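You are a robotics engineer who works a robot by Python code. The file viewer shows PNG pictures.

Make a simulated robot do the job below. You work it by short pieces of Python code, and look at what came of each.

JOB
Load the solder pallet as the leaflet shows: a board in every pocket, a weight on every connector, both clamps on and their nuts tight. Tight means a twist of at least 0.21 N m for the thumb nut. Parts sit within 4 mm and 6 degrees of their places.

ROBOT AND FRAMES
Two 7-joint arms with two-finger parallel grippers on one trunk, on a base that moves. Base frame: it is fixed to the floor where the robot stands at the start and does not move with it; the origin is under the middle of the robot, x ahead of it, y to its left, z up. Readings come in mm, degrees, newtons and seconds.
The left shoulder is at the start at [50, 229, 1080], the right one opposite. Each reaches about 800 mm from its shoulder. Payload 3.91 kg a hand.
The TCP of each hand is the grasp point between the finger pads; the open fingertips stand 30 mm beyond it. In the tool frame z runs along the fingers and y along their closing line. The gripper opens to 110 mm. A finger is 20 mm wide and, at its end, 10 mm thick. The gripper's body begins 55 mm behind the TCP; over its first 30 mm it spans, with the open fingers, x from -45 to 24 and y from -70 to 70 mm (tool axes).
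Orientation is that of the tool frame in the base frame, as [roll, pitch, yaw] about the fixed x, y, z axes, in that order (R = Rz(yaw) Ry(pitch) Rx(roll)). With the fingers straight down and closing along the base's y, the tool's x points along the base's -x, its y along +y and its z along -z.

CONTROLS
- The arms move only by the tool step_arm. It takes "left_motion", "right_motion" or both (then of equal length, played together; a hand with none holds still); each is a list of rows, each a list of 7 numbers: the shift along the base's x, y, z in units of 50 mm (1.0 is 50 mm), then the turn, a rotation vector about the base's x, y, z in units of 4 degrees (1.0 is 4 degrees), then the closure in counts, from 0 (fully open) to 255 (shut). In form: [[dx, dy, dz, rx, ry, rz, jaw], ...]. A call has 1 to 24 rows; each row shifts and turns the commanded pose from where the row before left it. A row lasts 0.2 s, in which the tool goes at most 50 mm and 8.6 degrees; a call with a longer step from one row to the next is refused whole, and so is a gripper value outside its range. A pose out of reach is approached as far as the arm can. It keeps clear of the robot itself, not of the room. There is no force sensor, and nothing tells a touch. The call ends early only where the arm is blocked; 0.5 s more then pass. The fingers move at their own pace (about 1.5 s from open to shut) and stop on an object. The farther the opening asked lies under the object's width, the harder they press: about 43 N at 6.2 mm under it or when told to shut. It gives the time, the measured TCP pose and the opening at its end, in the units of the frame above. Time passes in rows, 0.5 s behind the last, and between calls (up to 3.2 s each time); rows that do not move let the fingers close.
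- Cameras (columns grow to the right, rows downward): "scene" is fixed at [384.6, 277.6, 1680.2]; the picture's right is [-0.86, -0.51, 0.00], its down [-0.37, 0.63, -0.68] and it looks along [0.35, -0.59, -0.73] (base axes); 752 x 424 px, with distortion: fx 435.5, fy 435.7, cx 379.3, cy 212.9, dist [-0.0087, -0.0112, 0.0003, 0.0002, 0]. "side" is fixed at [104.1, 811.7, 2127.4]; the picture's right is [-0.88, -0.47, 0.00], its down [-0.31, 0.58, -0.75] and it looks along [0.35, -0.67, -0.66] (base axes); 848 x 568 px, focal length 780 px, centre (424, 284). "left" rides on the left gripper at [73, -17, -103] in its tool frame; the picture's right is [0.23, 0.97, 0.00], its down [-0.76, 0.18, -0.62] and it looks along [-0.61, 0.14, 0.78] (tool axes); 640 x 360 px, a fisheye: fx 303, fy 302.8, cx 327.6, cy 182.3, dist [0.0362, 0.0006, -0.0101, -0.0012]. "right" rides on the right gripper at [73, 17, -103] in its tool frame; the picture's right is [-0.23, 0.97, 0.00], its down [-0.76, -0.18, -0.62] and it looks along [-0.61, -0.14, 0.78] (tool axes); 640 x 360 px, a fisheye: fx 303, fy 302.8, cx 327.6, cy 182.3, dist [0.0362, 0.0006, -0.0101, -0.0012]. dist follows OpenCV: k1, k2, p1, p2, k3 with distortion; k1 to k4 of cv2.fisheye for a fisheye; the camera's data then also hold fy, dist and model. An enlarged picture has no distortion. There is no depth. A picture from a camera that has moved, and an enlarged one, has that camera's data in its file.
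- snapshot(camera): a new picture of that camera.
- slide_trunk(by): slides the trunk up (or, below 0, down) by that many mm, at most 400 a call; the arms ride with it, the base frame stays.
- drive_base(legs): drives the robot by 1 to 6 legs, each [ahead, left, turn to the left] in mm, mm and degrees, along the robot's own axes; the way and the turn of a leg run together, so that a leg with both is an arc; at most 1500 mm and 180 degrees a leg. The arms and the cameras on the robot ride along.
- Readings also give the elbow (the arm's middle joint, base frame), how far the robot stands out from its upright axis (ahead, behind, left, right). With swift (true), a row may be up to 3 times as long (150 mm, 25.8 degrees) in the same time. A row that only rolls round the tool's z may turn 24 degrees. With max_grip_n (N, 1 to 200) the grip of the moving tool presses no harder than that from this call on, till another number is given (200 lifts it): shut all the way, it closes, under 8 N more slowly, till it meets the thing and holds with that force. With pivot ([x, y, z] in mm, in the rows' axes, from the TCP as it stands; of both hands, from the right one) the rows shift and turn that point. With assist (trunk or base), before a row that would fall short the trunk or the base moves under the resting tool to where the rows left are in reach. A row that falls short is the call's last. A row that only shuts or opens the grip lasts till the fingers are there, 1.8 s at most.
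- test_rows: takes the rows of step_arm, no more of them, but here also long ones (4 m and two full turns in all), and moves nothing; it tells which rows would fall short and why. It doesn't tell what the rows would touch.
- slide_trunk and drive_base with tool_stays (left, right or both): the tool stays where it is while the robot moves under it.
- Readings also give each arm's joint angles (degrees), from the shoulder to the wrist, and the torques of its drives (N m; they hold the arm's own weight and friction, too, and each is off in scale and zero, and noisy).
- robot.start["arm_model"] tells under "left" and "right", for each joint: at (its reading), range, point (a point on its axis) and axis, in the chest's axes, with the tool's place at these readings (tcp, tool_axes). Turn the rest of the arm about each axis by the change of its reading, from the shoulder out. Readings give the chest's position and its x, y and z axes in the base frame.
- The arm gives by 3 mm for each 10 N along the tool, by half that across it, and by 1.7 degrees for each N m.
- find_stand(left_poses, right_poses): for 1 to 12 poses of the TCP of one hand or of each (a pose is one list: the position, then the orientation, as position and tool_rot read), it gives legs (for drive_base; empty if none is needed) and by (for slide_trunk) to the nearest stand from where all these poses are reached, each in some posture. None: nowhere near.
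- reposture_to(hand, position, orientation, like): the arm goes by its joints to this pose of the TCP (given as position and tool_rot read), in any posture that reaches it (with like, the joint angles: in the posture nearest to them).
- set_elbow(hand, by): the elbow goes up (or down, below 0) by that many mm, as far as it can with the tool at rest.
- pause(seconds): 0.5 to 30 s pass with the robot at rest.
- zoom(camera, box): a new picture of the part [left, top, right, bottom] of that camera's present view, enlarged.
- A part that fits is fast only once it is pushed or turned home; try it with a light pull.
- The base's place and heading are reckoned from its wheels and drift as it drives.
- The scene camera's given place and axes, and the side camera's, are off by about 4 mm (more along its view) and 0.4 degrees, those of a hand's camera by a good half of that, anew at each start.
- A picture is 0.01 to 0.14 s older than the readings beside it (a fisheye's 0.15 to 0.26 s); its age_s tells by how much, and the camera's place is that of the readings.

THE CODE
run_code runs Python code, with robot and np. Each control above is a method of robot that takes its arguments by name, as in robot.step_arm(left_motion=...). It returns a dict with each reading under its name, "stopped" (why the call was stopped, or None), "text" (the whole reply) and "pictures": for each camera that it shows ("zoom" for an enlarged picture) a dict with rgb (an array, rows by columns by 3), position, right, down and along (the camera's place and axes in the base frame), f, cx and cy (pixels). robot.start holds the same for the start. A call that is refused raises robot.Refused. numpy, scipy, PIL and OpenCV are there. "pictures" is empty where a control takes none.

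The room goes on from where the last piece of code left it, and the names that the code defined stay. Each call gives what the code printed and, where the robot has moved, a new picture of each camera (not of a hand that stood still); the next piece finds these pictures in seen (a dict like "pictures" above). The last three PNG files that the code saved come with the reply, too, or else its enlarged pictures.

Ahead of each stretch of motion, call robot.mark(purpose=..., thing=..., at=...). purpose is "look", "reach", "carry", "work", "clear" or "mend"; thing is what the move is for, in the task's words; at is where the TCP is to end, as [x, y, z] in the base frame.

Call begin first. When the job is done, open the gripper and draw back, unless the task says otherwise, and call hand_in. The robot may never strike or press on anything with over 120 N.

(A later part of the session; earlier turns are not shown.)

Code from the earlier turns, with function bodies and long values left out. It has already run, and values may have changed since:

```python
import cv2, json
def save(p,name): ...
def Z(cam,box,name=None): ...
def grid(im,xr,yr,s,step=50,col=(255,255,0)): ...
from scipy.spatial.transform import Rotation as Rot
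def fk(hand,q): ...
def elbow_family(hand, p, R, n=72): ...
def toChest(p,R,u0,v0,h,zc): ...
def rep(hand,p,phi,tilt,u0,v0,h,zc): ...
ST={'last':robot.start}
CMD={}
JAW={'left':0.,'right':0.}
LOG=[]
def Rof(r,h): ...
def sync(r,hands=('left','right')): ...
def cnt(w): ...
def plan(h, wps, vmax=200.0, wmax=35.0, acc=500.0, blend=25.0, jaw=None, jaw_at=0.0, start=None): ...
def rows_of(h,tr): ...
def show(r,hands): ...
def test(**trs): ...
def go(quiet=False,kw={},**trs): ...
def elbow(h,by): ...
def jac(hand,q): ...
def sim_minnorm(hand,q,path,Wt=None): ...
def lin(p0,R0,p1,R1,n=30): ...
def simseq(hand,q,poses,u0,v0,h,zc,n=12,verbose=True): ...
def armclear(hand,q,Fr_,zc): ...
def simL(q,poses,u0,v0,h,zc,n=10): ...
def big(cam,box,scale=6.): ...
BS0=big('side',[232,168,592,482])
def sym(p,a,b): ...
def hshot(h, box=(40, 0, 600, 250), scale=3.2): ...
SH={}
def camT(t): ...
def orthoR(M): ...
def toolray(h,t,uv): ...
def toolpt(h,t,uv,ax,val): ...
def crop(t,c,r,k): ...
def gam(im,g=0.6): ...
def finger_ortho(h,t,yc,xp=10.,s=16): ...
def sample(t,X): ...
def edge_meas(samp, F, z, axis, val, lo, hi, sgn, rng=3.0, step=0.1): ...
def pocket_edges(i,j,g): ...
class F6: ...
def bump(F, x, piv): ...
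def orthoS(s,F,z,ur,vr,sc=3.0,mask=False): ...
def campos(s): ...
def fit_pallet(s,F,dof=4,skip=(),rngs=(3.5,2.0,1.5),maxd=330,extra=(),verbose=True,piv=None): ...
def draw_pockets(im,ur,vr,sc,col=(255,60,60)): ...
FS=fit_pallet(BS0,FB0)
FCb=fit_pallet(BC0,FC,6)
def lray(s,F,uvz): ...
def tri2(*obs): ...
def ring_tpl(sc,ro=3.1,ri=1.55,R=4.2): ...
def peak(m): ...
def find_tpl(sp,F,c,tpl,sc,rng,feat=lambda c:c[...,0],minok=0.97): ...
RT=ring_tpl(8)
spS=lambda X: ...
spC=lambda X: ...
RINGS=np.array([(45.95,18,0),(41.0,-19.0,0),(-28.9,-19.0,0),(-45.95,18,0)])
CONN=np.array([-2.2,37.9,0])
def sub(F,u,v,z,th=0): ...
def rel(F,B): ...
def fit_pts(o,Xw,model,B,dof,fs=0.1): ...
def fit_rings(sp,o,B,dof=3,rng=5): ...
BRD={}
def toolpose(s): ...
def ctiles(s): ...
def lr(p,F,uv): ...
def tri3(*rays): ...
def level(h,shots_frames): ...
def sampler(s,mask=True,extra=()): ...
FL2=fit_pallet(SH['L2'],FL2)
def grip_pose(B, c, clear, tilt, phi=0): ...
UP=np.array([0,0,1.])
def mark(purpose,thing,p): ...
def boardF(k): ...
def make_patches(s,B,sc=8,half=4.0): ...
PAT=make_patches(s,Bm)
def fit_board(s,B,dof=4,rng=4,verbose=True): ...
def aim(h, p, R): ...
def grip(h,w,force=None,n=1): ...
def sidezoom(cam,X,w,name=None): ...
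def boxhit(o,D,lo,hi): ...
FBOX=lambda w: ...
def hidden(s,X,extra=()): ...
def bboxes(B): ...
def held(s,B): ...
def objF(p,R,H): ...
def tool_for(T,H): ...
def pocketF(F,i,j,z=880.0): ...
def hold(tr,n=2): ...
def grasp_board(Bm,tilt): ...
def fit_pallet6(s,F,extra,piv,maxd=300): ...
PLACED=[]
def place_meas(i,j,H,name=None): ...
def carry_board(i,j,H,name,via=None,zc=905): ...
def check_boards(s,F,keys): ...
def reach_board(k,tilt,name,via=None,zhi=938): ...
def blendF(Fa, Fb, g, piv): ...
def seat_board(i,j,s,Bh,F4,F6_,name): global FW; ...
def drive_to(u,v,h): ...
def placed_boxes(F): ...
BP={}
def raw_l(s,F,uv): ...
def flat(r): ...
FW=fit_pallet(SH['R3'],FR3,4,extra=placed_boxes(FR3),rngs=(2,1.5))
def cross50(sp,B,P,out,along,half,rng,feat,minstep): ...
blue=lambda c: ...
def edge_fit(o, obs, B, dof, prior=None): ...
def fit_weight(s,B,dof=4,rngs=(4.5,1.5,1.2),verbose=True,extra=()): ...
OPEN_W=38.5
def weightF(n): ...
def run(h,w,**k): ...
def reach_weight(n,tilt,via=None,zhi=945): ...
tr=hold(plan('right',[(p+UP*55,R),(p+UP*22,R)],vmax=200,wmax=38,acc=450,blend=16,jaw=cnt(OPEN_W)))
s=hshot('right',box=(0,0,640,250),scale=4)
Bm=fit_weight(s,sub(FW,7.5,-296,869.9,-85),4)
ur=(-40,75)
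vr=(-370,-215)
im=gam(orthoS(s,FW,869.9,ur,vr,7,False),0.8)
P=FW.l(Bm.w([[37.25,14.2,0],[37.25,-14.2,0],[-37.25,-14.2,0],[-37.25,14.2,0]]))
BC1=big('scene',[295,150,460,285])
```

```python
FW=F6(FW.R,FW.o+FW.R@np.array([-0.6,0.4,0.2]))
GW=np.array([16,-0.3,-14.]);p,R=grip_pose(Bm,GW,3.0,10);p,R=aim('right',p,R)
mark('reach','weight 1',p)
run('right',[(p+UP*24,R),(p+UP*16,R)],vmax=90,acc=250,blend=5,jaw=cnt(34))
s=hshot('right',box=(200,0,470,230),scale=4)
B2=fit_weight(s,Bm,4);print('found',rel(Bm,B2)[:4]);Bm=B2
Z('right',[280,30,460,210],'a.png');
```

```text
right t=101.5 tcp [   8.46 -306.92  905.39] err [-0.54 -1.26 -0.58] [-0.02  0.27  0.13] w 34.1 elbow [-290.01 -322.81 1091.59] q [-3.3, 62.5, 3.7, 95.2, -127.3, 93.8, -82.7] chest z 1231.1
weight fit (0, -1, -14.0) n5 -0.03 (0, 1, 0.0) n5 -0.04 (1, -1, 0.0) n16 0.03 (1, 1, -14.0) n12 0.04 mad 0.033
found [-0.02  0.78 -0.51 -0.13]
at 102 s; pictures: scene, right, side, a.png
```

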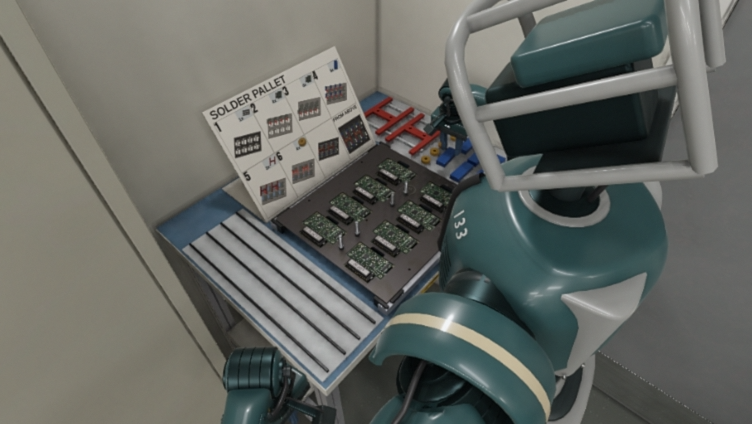

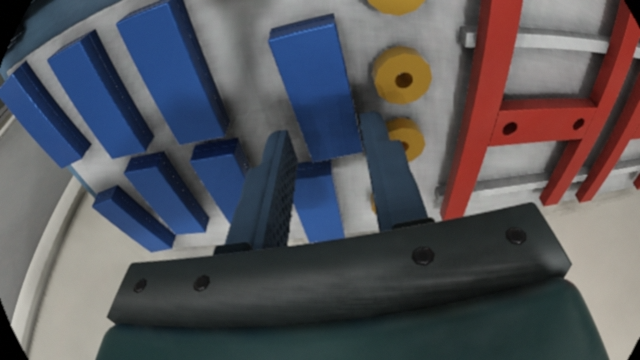

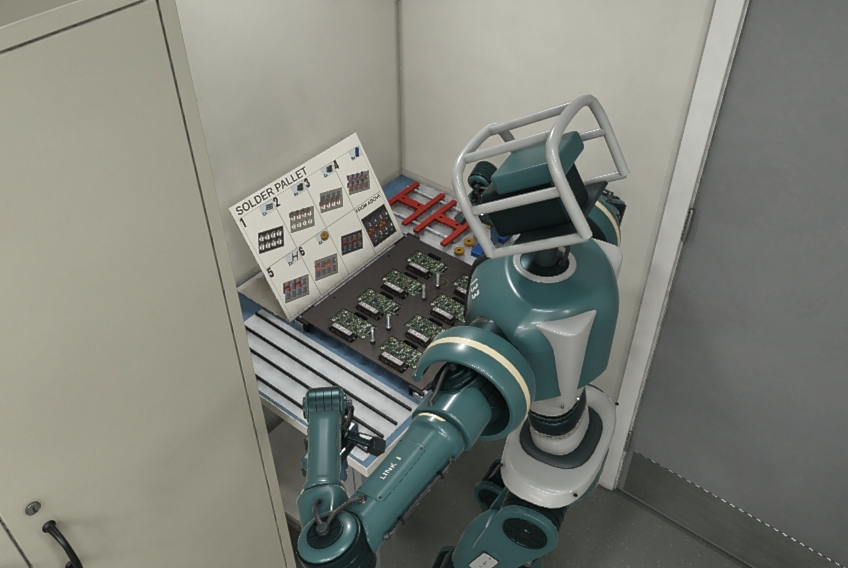

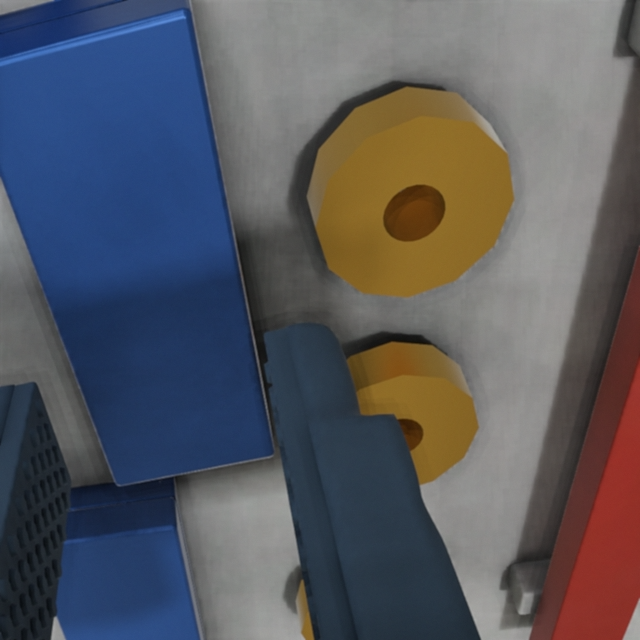

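```python
def grasp_weight(Bm,tilt,G_=(0,0,-14.)):
    p,R=aim('right',*grip_pose(Bm,G_,3.0,tilt))
    tr=plan('right',[(p+UP*13,R),(p,R)],vmax=55,acc=160,blend=3)
    r=go(right=tr+[(p,R,JAW['right']),(p,R,255.)],kw={'max_grip_n':35})
    s=hshot('right',box=(200,0,470,230),scale=4);Bg=fit_weight(s,Bm,4);print('moved at grip',rel(Bm,Bg)[:4])
    assert 24<r['right_gripper_width']<30
    return held(s,Bg)
WPL=[]
def boardP(F,k): return sub(pocketF(F,*k,879.5),BP[k][0],BP[k][1],0,BP[k][2])
def seatW(B,dz=0): return sub(B,CONN[0],CONN[1],20.5+dz)
def wbox(B): return [(B,[-37.9,-14.9,-14.3],[37.9,14.9,0.3])]
def weight_meas(k,H,name=None):
    s=hshot('right',box=(20,0,640,250),scale=4)
    W=fit_weight(s,objF(*toolpose(s),H),4,rngs=(1.8,1.2,1.2))
    ex=wbox(W)+placed_boxes(FW)+[b for kk in WPL for b in wbox(seatW(boardP(FW,kk)))]
    piv=FW.l(seatW(boardP(FW,k)).o)*[1,1,0]+[0,0,881]
    F4,F6_=fit_pallet6(s,FW,ex,piv)
    sp=sampler(s,True,wbox(W));B=boardP(F4,k);o=campos(s)
    f=[(m,find_tpl(sp,B,m,t,8,1.5)) for m,t in PAT]+[(m,find_tpl(sp,B,m,RT,8,1.5)) for m in RINGS]*3;f=[(m,a[0]) for m,a in f if a and a[1]>0.7]
    Bb,r_=fit_pts(o,B.w([a for m,a in f]),np.array([m for m,a in f]),B,4,0.05)
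    print('weight over seat: pallet4',rel(seatW(B),W)[:4],'pallet6',rel(seatW(boardP(F6_,k)),W)[:4],'board(%d)'%len(f),rel(seatW(Bb),W)[:4],'slip',rel(objF(*toolpose(s),H),W)[:4])
    if name: save(grid(gam(orthoS(s,Bb,0,(-65,80),(-40,75),6),0.7),(-65,80),(-40,75),6,10),name)
    return s,W,F4,F6_,Bb
def carry_weight(k,H,n,via,ztop=922):
    T=seatW(boardP(FW,k));p,R=tool_for(T,H);p0,R0=CMD['right'];mark('carry','weight %d'%(n+1),p)
    hi=p[2]+ztop-900;rv=Rot.from_matrix(R@R0.T).as_rotvec()
    w=[([p0[0],p0[1],hi],R0)]+[([*FW.w([*x,0])[:2],hi],Rot.from_rotvec(fr*rv).as_matrix()@R0) for x,fr in via]+[([p[0],p[1],hi],R),(p+UP*10,R)]
    run('right',w,vmax=220,wmax=40,acc=450,blend=14)
    return weight_meas(k,H,'a.png')
H=grasp_weight(Bm,10,GW)
s,W,F4,F6_,Bb=carry_weight((0,0),H,0,[((70,-150),0.55)])
```

```text
right t=103.3 tcp [  10.59 -304.7   888.79] err [ 0.85  0.87 -0.67] [0.2  0.11 0.19] w 28.5 elbow [-291.69 -318.64 1081.09] q [-2.9, 60.6, 2.6, 93.6, -129.3, 92.2, -83.4] chest z 1230.9
weight fit (0, -1, -14.0) n5 -0.00 (0, 1, 0.0) n5 0.01 (1, -1, 0.0) n8 -0.01 (1, 1, -14.0) n9 -0.01 mad 0.010
moved at grip [ 0.32 -0.77  1.04  0.07]
right t=107.4 tcp [ 73.03 176.71 928.49] err [-2.95  1.37 -0.75] [ 0.28  0.05 -0.17] w 28.5 elbow [ -91.65  -89.37 1064.69] q [54.3, 18.0, -60.8, 86.9, -134.4, 97.6, -115.6] chest z 1230.7
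weight fit (0, -1, -14.0) n5 -0.02 (0, 1, 0.0) n5 -0.04 (1, -1, 0.0) n9 0.05 (1, 1, -14.0) n9 0.01 mad 0.036
pallet fit n 35 (u 20, v 15) inl 27 mad 0.047 centre [ 759.87 -372.79  880.24] yaw -10.48 tilt [-0.03  0.11]
weight over seat: pallet4 [-1.21  0.72  9.64  0.03] pallet6 [-1.13  0.58  9.2   0.02] board(54) [-1.13  0.73  9.6   0.12] slip [-0.35  0.18  0.34  0.08]
at 107 s; pictures: scene, right, side, a.png
```

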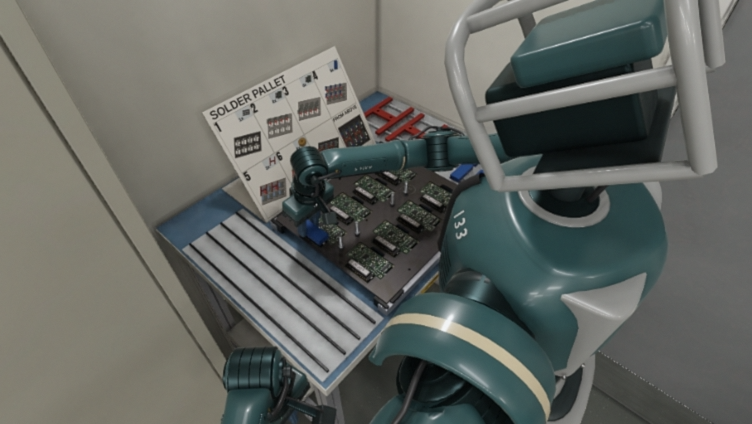

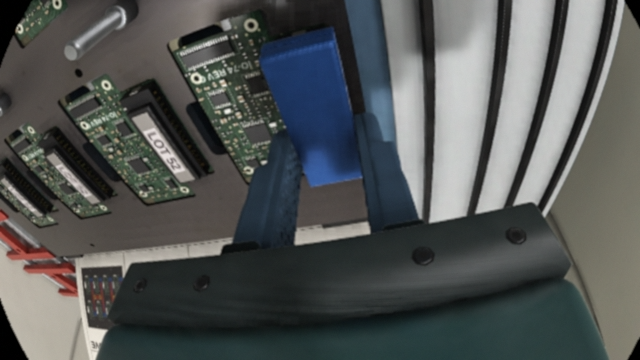

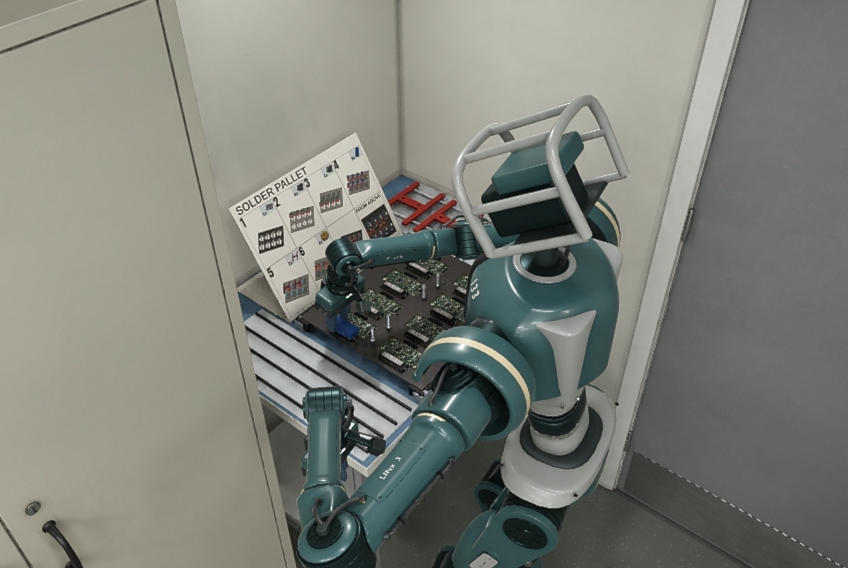

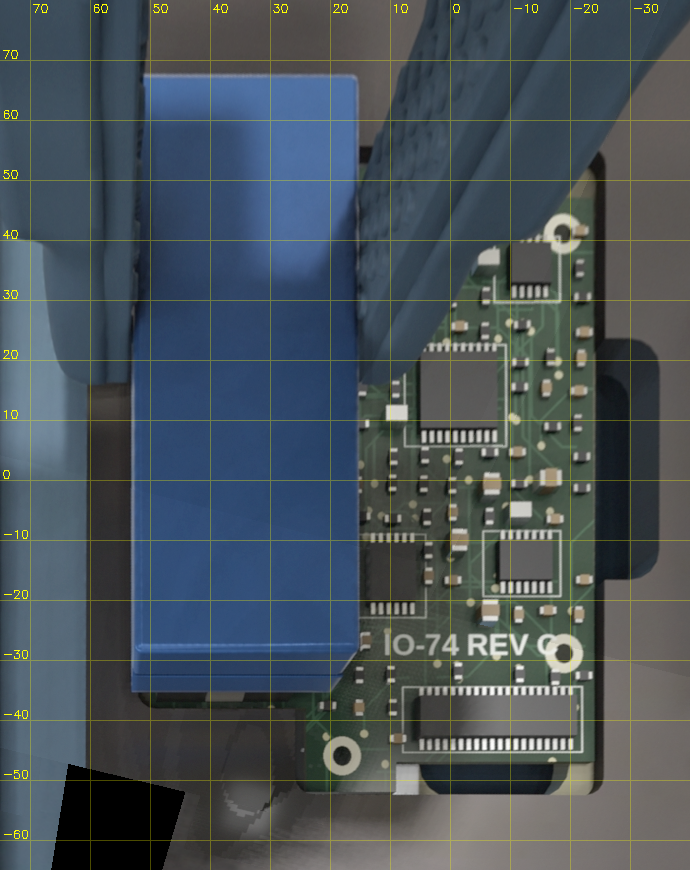

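```python
s_w=s
sp_=SH['b1pre'];Bp_=fit_board(sp_,sub(FL2,*BRD[1,0][:3],BRD[1,0][3]),4)
Bs_=sub(FS,*BRD[1,0][:3],BRD[1,0][3]);Bn_=fit_board(s_w,boardP(F4,(0,1)),4,rng=2)
print(Bp_.l(campos(sp_)),Bs_.l(campos(BS0)),Bn_.l(campos(s_w)))
ur=(-46,44);vr=(20,56)
for zz,nm in ((12.5,'a.png'),(7.5,'b.png')):
    save(np.hstack([grid(gam(orthoS(x,B,zz,ur,vr,11),0.55),ur,vr,11,5) for x,B in ((sp_,Bp_),(BS0,Bs_),(s_w,Bn_))]),nm)
for cam,F in (('side',FS),('scene',FCb)):
    z_=sidezoom(cam,(66,176,900),100);T=seatW(boardP(F,(0,0)))
    Wf=fit_weight(z_,sub(T,-1.15,0.7,9.5),3,(1.5,1.2));print(cam,rel(T,Wf)[:4])
print(rel(seatW(Bb),fit_weight(s_w,W,6,rngs=(1.2,))))
```

```text
board fit n 69 mad 0.001 max 0.05
board fit n 38 mad 0.077 max 0.88
[-94.98  23.45 141.12] [-983.97  783.19 1263.51] [-82.83 145.88 134.7 ]
weight fit (0, -1, -14.0) n5 0.00 (1, -1, 0.0) n12 0.06 (1, 1, -14.0) n10 0.05 mad 0.044
side [-0.9   0.79  9.5  -0.13]
weight fit (0, -1, -14.0) n5 0.00 (1, -1, 0.0) n12 0.08 (1, 1, -14.0) n9 0.06 mad 0.054
scene [-0.94  0.65  9.5  -0.2 ]
weight fit (0, -1, -14.0) n5 0.00 (0, 1, 0.0) n5 -0.00 (1, -1, 0.0) n9 0.00 (1, 1, -14.0) n9 -0.02 mad 0.016
[-1.26  0.85 10.07 -0.03 -0.58 -0.22]
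at 107 s; pictures: a.png, b.png
```

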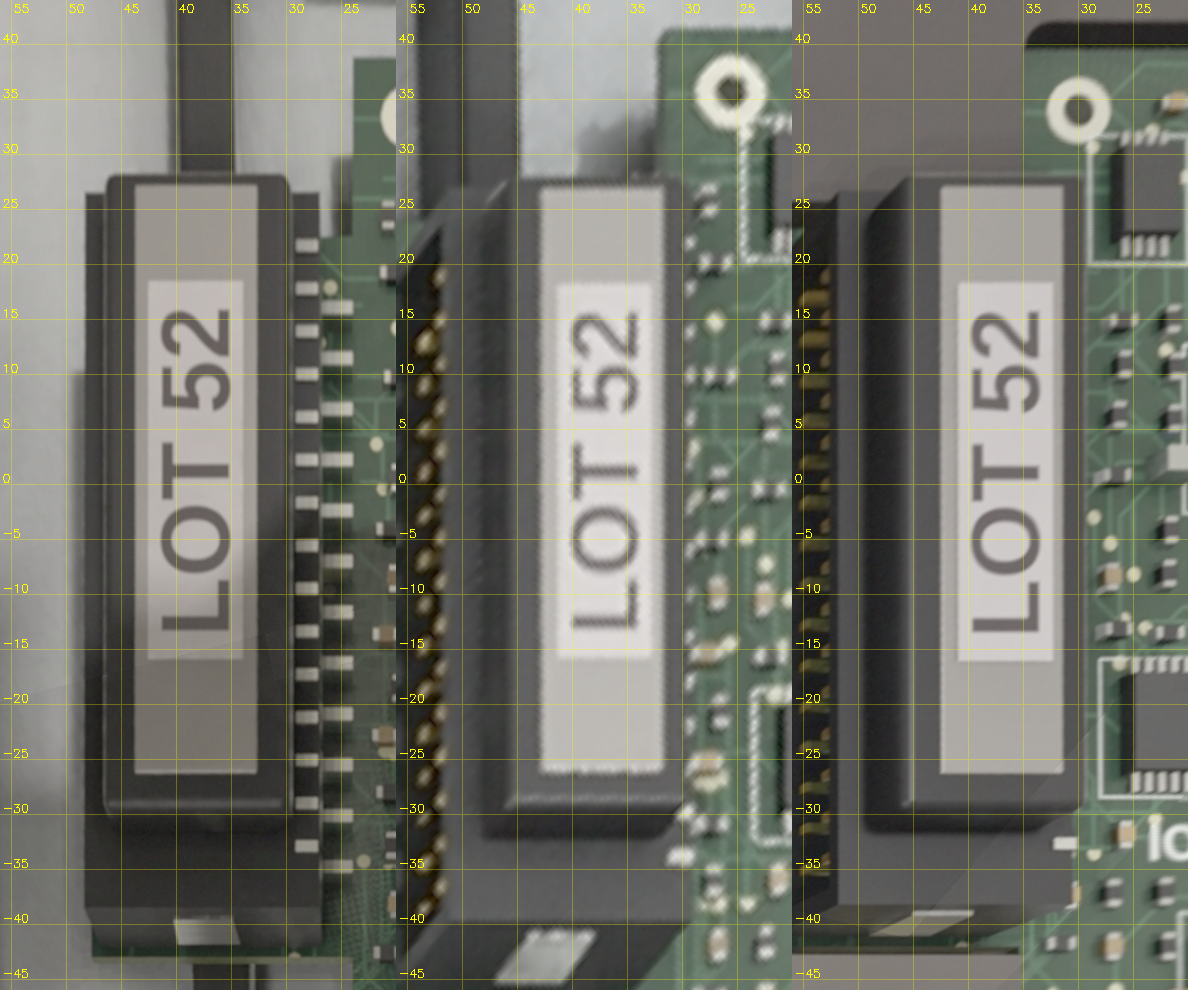

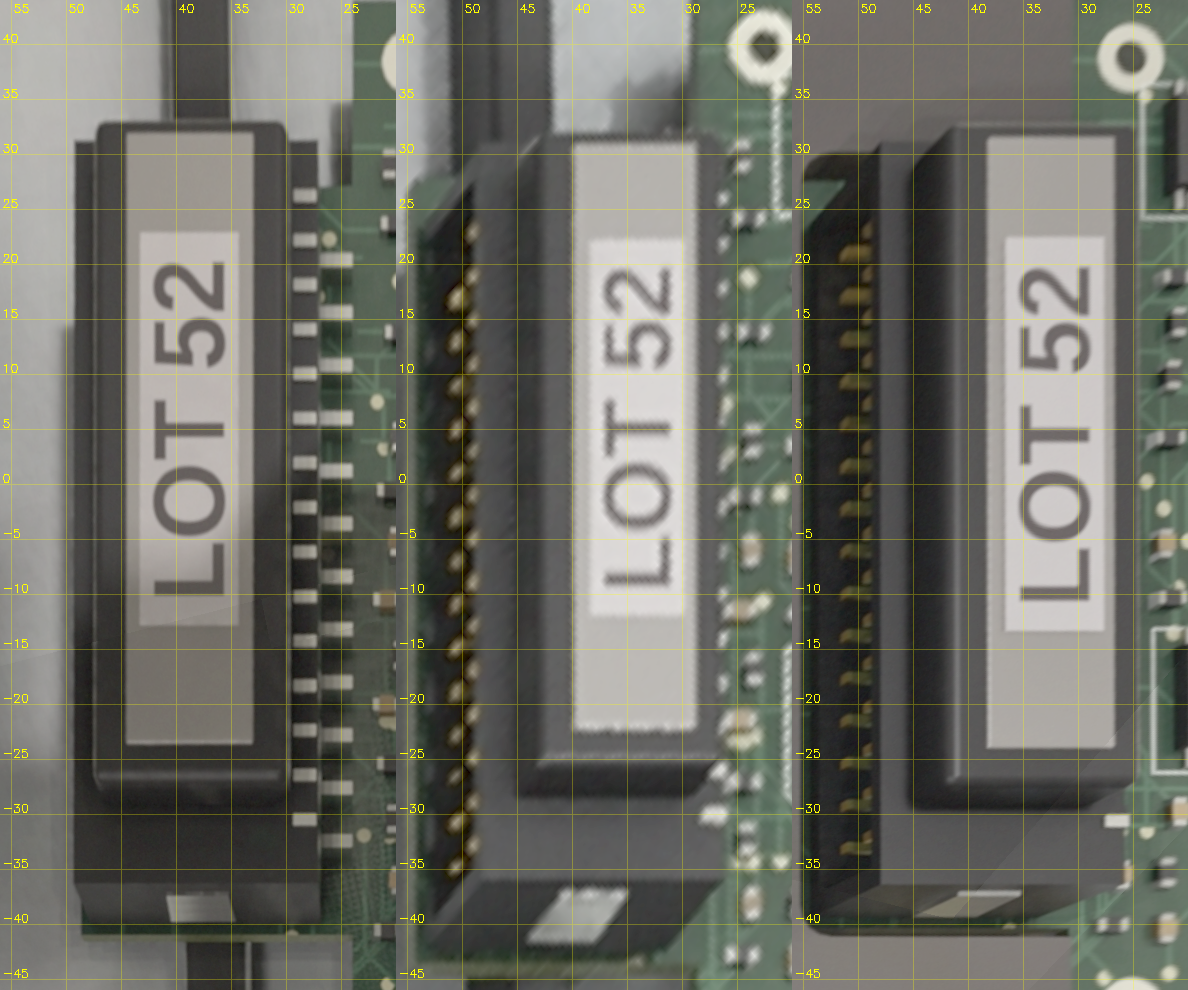

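```python
CW=np.array([-3.5,38.25,21.4])
def seatW(B,dz=0): return sub(B,CW[0],CW[1],CW[2]+dz)
def lower_weight(k,s,W,F4,F6_,Bb,press=0.3):
    global FW
    Tm=blendF(seatW(boardP(F4,k)),seatW(Bb),0.5,[0,0,0]);T=blendF(seatW(boardP(FW,k)),Tm,0.6,[0,0,0]);T.o[2]=Tm.o[2]-press
    H=held(s,W);p,R=aim('right',*tool_for(T,H))
    go(right=hold(plan('right',[(p+UP*6.5,R),(p,R)],vmax=22,acc=80,blend=1.5)))
    print(LOG[-2]['right_joint torques'],LOG[-1]['right_joint torques'])
    return weight_meas(k,H,'a.png')
s,W,F4,F6_,Bb=lower_weight((0,0),s_w,W,F4,F6_,Bb)
sidezoom('side',(66,176,895),60,'b.png');sidezoom('scene',(66,176,895),55,'c.png');
```

```text
right t=108.7 tcp [ 73.97 177.09 921.69] err [-1.54  1.88  1.47] [-0.02 -0.12 -0.04] w 28.5 elbow [ -92.01  -89.64 1063.29] q [53.9, 18.1, -61.5, 86.4, -135.0, 96.7, -115.6] chest z 1230.7
[13.89, -0.05, 5.03, 4.08, -0.19, -0.09, 0.16] [13.16, -0.03, 3.96, 3.49, -0.17, -0.17, 0.14]
weight fit (0, -1, -14.0) n5 -0.02 (0, 1, 0.0) n5 -0.05 (1, -1, 0.0) n9 0.06 (1, 1, -14.0) n9 0.07 mad 0.038
pallet fit n 37 (u 20, v 17) inl 30 mad 0.045 centre [ 759.93 -372.31  878.46] yaw -10.32 tilt [-0.06  0.14]
weight over seat: pallet4 [ 0.25 -0.44  1.52 -0.06] pallet6 [ 0.31 -0.67  0.93 -0.05] board(54) [ 0.28 -0.51  1.28  0.05] slip [ 0.05 -0.   -0.04  0.  ]
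at 109 s; pictures: scene, right, side, a.png, b.png, c.png
```

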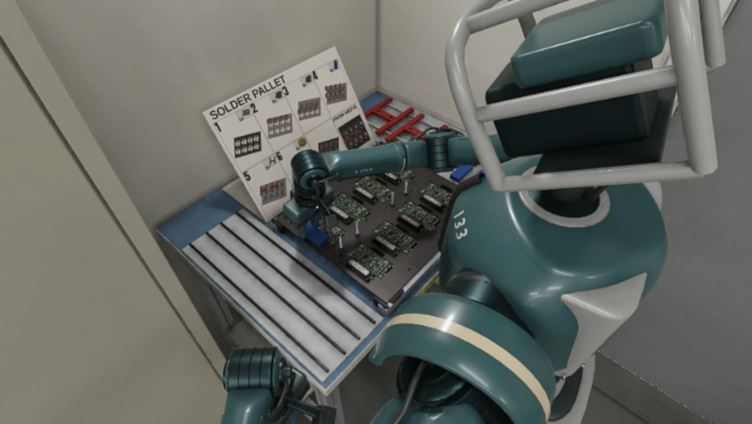

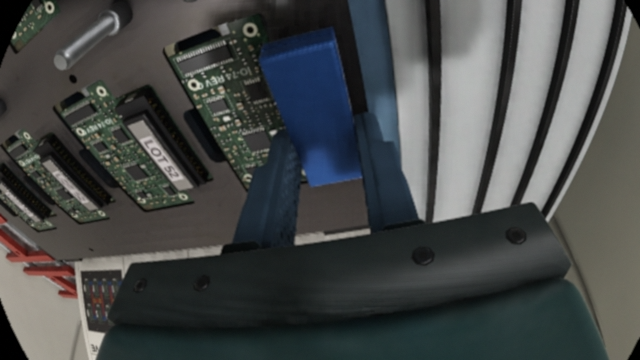

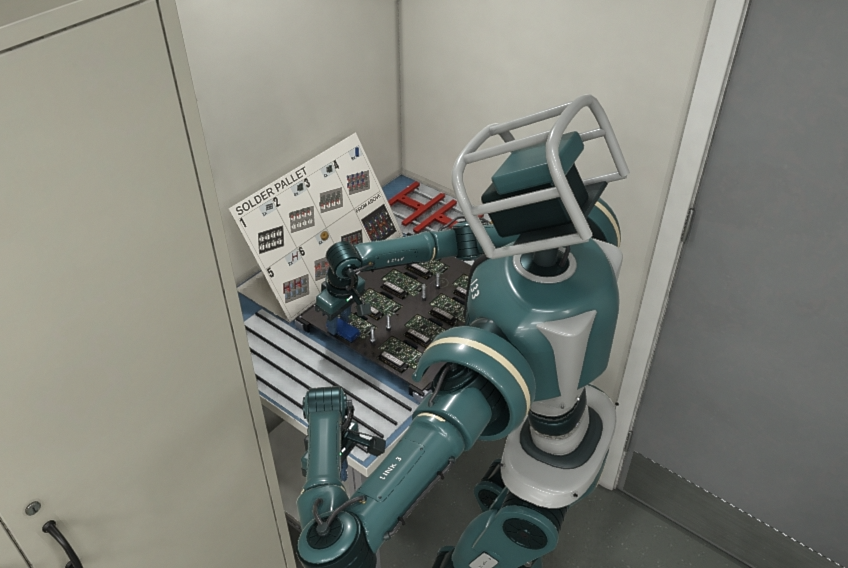

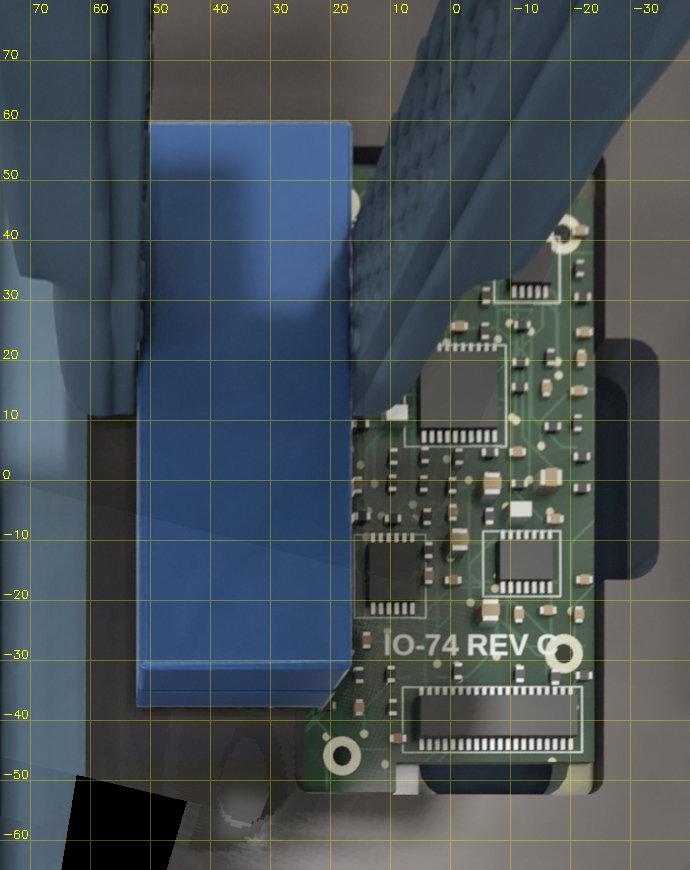

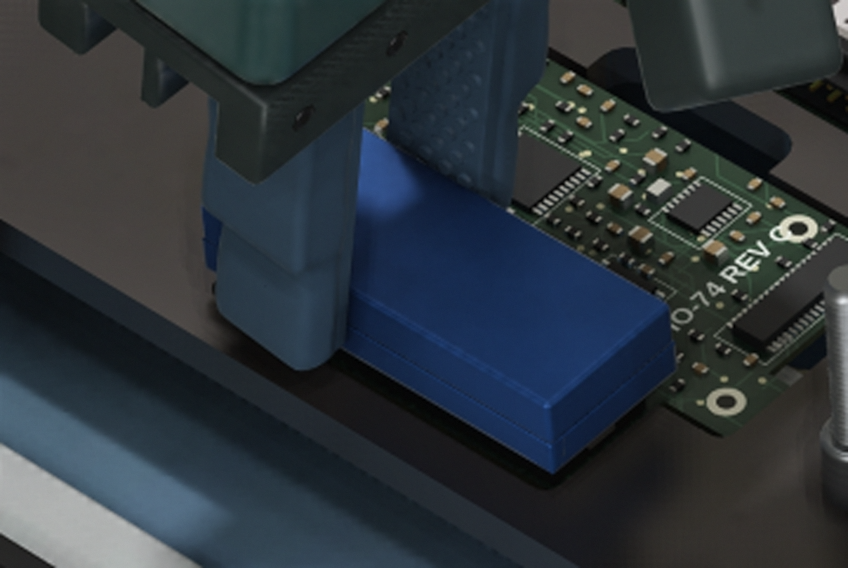

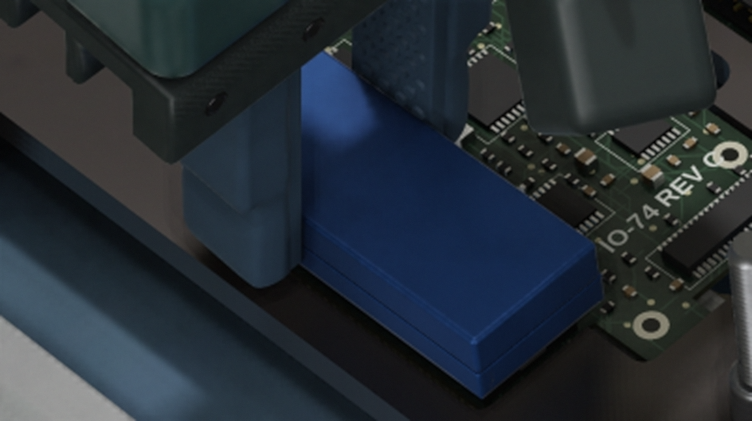

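```python
def release_weight(k,n,F4):
    global FW
    p,R=CMD['right'];mark('clear','weight %d'%(n+1),p+UP*25)
    go(right=[(p,R,cnt(OPEN_W))],quiet=True);WPL.append(k)
    FW=blendF(FW,F6(F4.R,np.r_[F4.o[:2],FW.o[2]]),0.4,FW.l(seatW(boardP(FW,k)).o))
H=held(s,W)
release_weight((0,0),0,F4)
s,W,F4,F6_,Bb=weight_meas((0,0),H)
print('6dof',rel(seatW(Bb),fit_weight(s,W,6,rngs=(1.2,))),ST['last']['right_joint torques'])
for cam,F in (('side',FS),('scene',FCb)):
    z_=sidezoom(cam,(66,176,900),100);T=seatW(boardP(F,(0,0)))
    Wf=fit_weight(z_,sub(T,0.2,-0.5,1.2),3,(1.5,1.2));print(cam,rel(T,Wf)[:4])
z_=sidezoom('side',(50,176,895),45);save(gam(z_['rgb'],0.55),'a.png')
```

```text
weight fit (0, -1, -14.0) n5 -0.00 (0, 1, 0.0) n5 0.00 (1, -1, 0.0) n16 0.00 (1, 1, -14.0) n16 0.00 mad 0.039
pallet fit n 34 (u 19, v 15) inl 26 mad 0.047 centre [ 760.08 -372.32  880.81] yaw -10.35 tilt [-0.12  0.13]
weight over seat: pallet4 [ 0.2  -0.35  1.49 -0.09] pallet6 [ 0.27 -0.66  0.91 -0.09] board(50) [ 0.2  -0.43  1.38  0.02] slip [ 0.27 -0.    2.21 -0.08]
weight fit (0, -1, -14.0) n5 0.02 (0, 1, 0.0) n5 0.02 (1, -1, 0.0) n16 -0.02 (1, 1, -14.0) n16 -0.01 mad 0.034
6dof [ 0.11 -0.31  1.7  -0.05 -0.29 -0.59] [14.49, -0.31, 5.0, 3.84, -0.15, -0.15, 0.13]
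weight fit (0, -1, -14.0) n5 -0.01 (1, -1, 0.0) n13 0.03 (1, 1, -14.0) n10 0.06 mad 0.036
side [ 0.27 -0.32  1.2  -0.23]
weight fit (0, -1, -14.0) n4 -0.00 (1, -1, 0.0) n12 0.04 (1, 1, -14.0) n9 0.07 mad 0.059
scene [ 0.25 -0.46  1.2  -0.26]
at 110 s; pictures: scene, right, side, a.png
```

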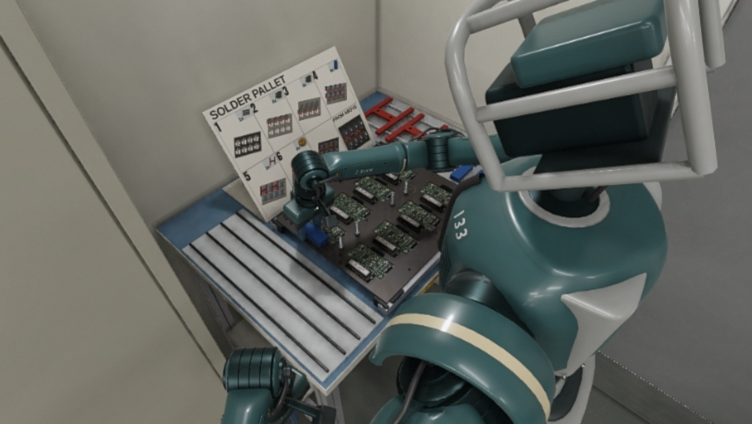

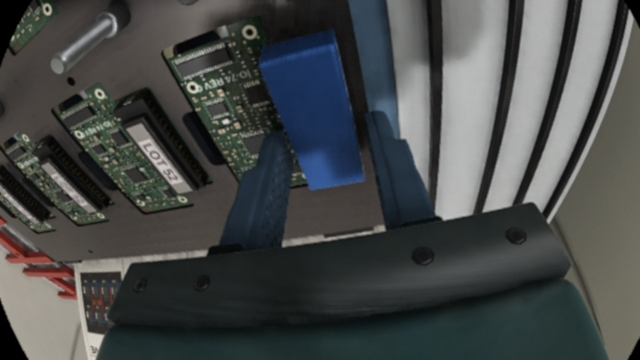

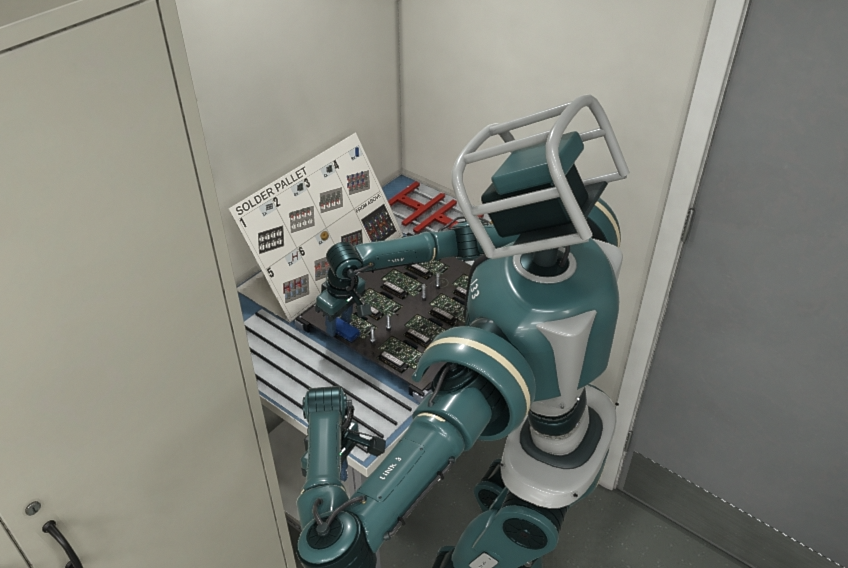

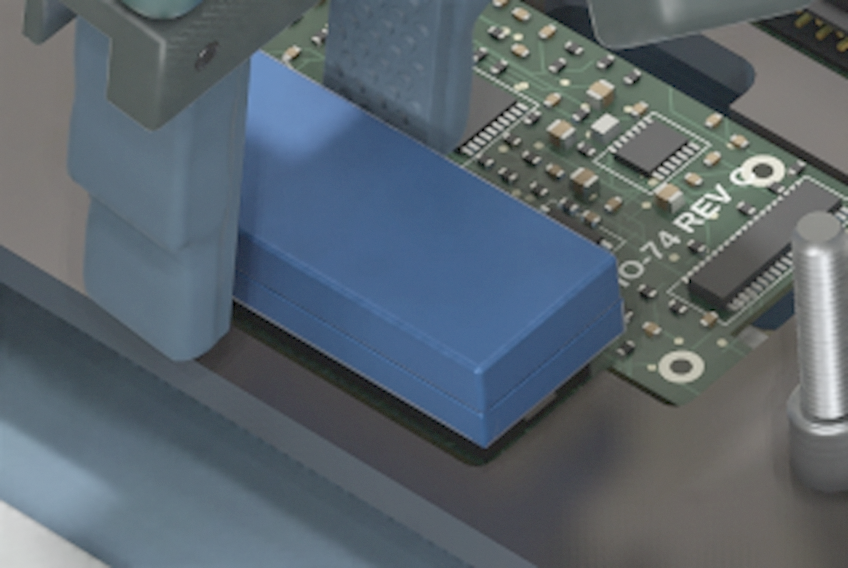

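```python
CW[2]=22.6
s,Bm=reach_weight(1,10,via=[((66,-120),0.72),((18,-290),1.0)])
print(ST['last']['stands out'])
```

```text
right t=113.7 tcp [  -6.64 -378.09  910.69] err [ 0.25  0.98 -1.49] [ 0.   -0.1   0.26] w 38.6 elbow [-278.27 -358.27 1229.29] q [10.4, 90.4, -35.5, 86.7, -99.0, 66.2, -80.5] chest z 1230.7
weight fit (0, -1, -14.0) n5 0.02 (0, 1, 0.0) n5 0.02 (1, -1, 0.0) n16 -0.02 (1, 1, -14.0) n16 -0.02 mad 0.025
found [-1.03 -0.85  0.04 -0.03]
[395.0, 295.0, 599.0, 646.0]
at 114 s; pictures: scene, right, side, 721_zoom.png, 722_zoom.png, 723_zoom.png
```

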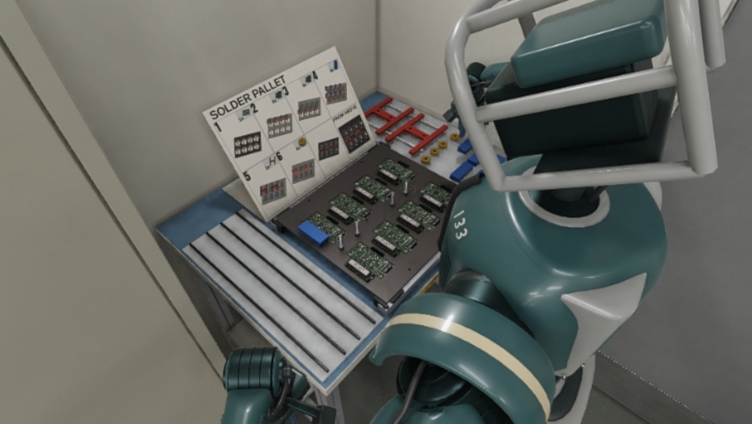

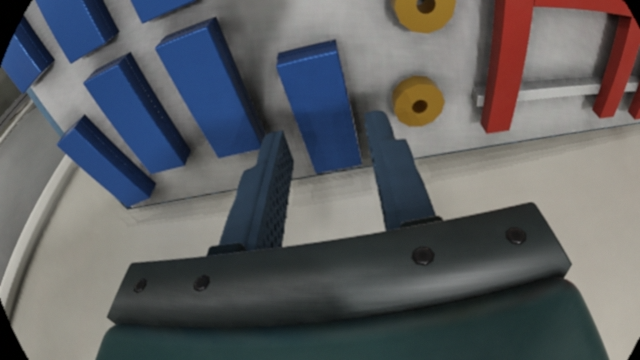

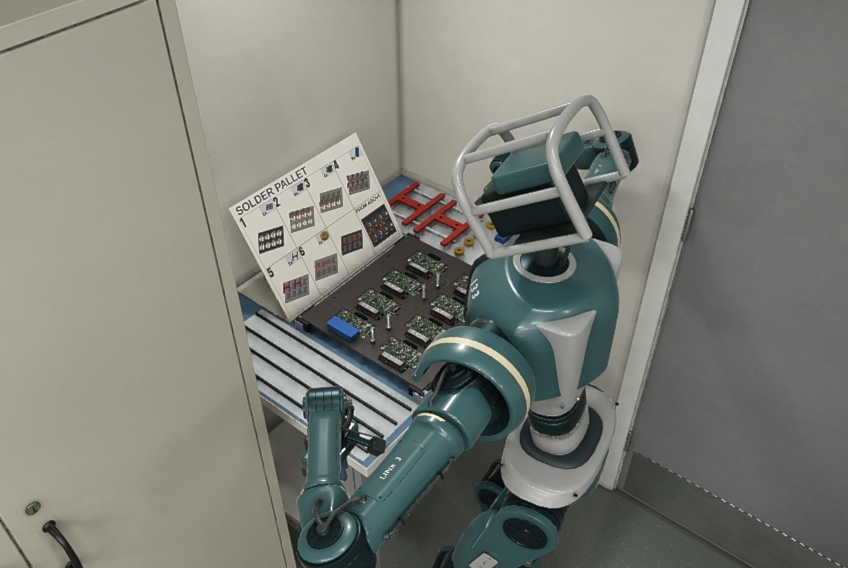

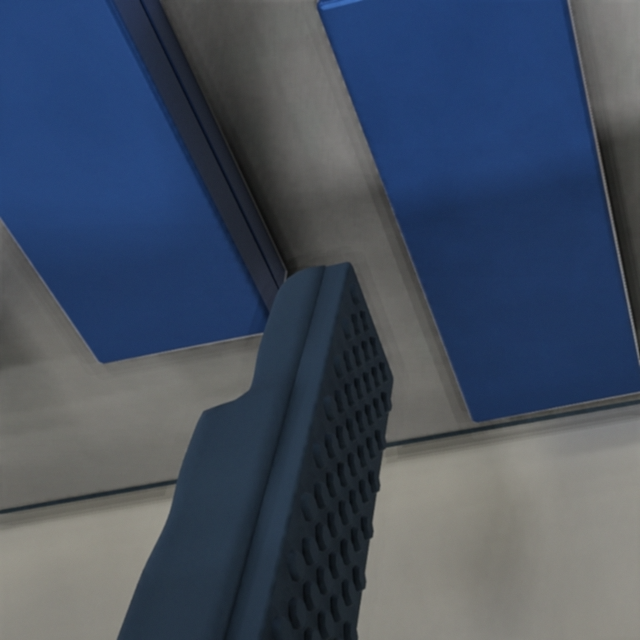

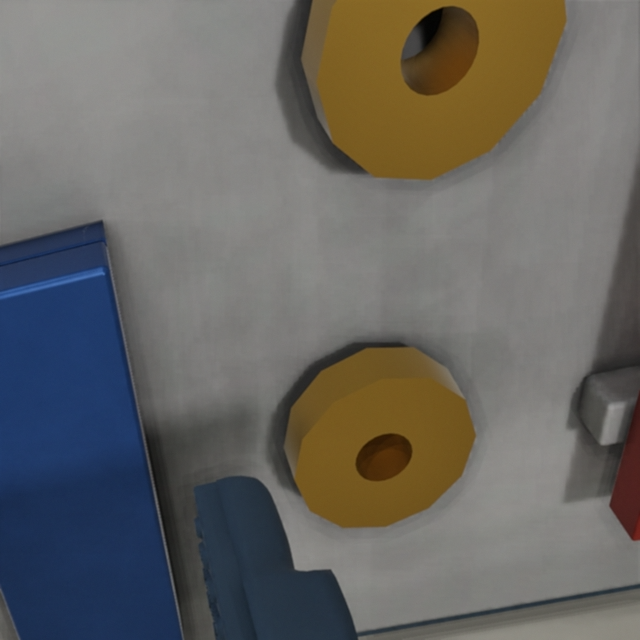

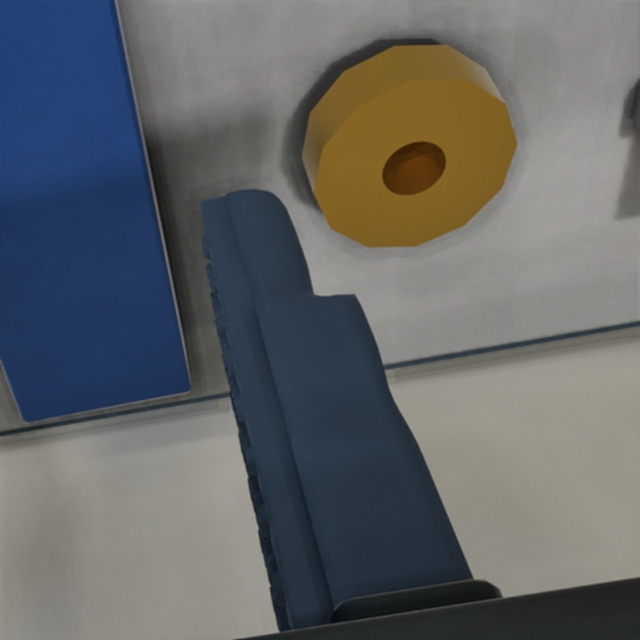

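```python
def place_weight(k,n,H,via,ztop=923):
    s,W,F4,F6_,Bb=carry_weight(k,H,n,via,ztop)
    s,W,F4,F6_,Bb=lower_weight(k,s,W,F4,F6_,Bb)
    e=rel(seatW(Bb),W)
    if not(abs(e[0])<2 and abs(e[1])<2 and e[2]<1.3): raise RuntimeError('weight not seated')
    release_weight(k,n,F4)
H=grasp_weight(Bm,10)
place_weight((0,1),1,H,[((15,-295),0.12),((66,-140),0.62)])
```

```text
right t=115.8 tcp [  -8.31 -377.89  889.69] err [-0.55  0.17 -0.53] [ 0.1  -0.07 -0.04] w 28.8 elbow [-276.72 -354.53 1211.99] q [9.8, 87.7, -36.1, 85.3, -101.1, 65.0, -79.6] chest z 1230.7
weight fit (0, -1, -14.0) n5 0.02 (0, 1, 0.0) n4 0.02 (1, -1, 0.0) n9 -0.02 (1, 1, -14.0) n5 -0.13 mad 0.025
moved at grip [ 0.9  -0.42 -0.8   0.06]
right t=119.7 tcp [ 59.59  83.43 934.89] err [ 0.8  -1.44  1.71] [ 0.25 -0.19 -0.08] w 28.7 elbow [-119.72 -171.2  1061.09] q [47.8, 33.3, -54.7, 101.7, -131.9, 98.9, -118.1] chest z 1230.9
weight fit (0, -1, -14.0) n5 0.00 (0, 1, 0.0) n4 -0.00 (1, -1, 0.0) n9 0.01 (1, 1, -14.0) n6 0.15 mad 0.023
pallet fit n 51 (u 26, v 25) inl 48 mad 0.052 centre [ 758.6  -370.6   877.46] yaw -10.49 tilt [0.01 0.12]
weight over seat: pallet4 [ 0.94 -1.39 12.25 -0.1 ] pallet6 [ 1.01 -1.33 12.   -0.13] board(48) [ 0.89 -1.35 12.17 -0.01] slip [-0.24  0.12  0.2  -0.11]
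right t=121.2 tcp [ 57.14  86.23 923.19] err [-1.27  0.54  2.48] [ 0.03 -0.12 -0.12] w 28.7 elbow [-124.35 -170.93 1057.39] q [47.1, 32.9, -55.7, 100.6, -132.7, 97.8, -118.1] chest z 1231.0
[12.4, 2.18, 5.24, 3.65, -0.16, -0.12, 0.14] [10.99, 1.78, 4.17, 2.97, -0.15, -0.23, 0.13]
weight fit (0, -1, -14.0) n5 0.01 (0, 1, 0.0) n4 0.01 (1, -1, 0.0) n9 -0.01 (1, 1, -14.0) n6 -0.04 mad 0.020
pallet fit n 47 (u 23, v 24) inl 44 mad 0.052 centre [ 759.7  -371.58  877.07] yaw -10.38 tilt [-0.05  0.02]
weight over seat: pallet4 [-0.58 -0.08  0.13 -0.15] pallet6 [-0.6  -0.08  0.11 -0.15] board(44) [-0.72 -0.06  0.04 -0.  ] slip [ 0.   -0.02  0.01  0.06]
at 122 s; pictures: scene, right, side, a.png
```

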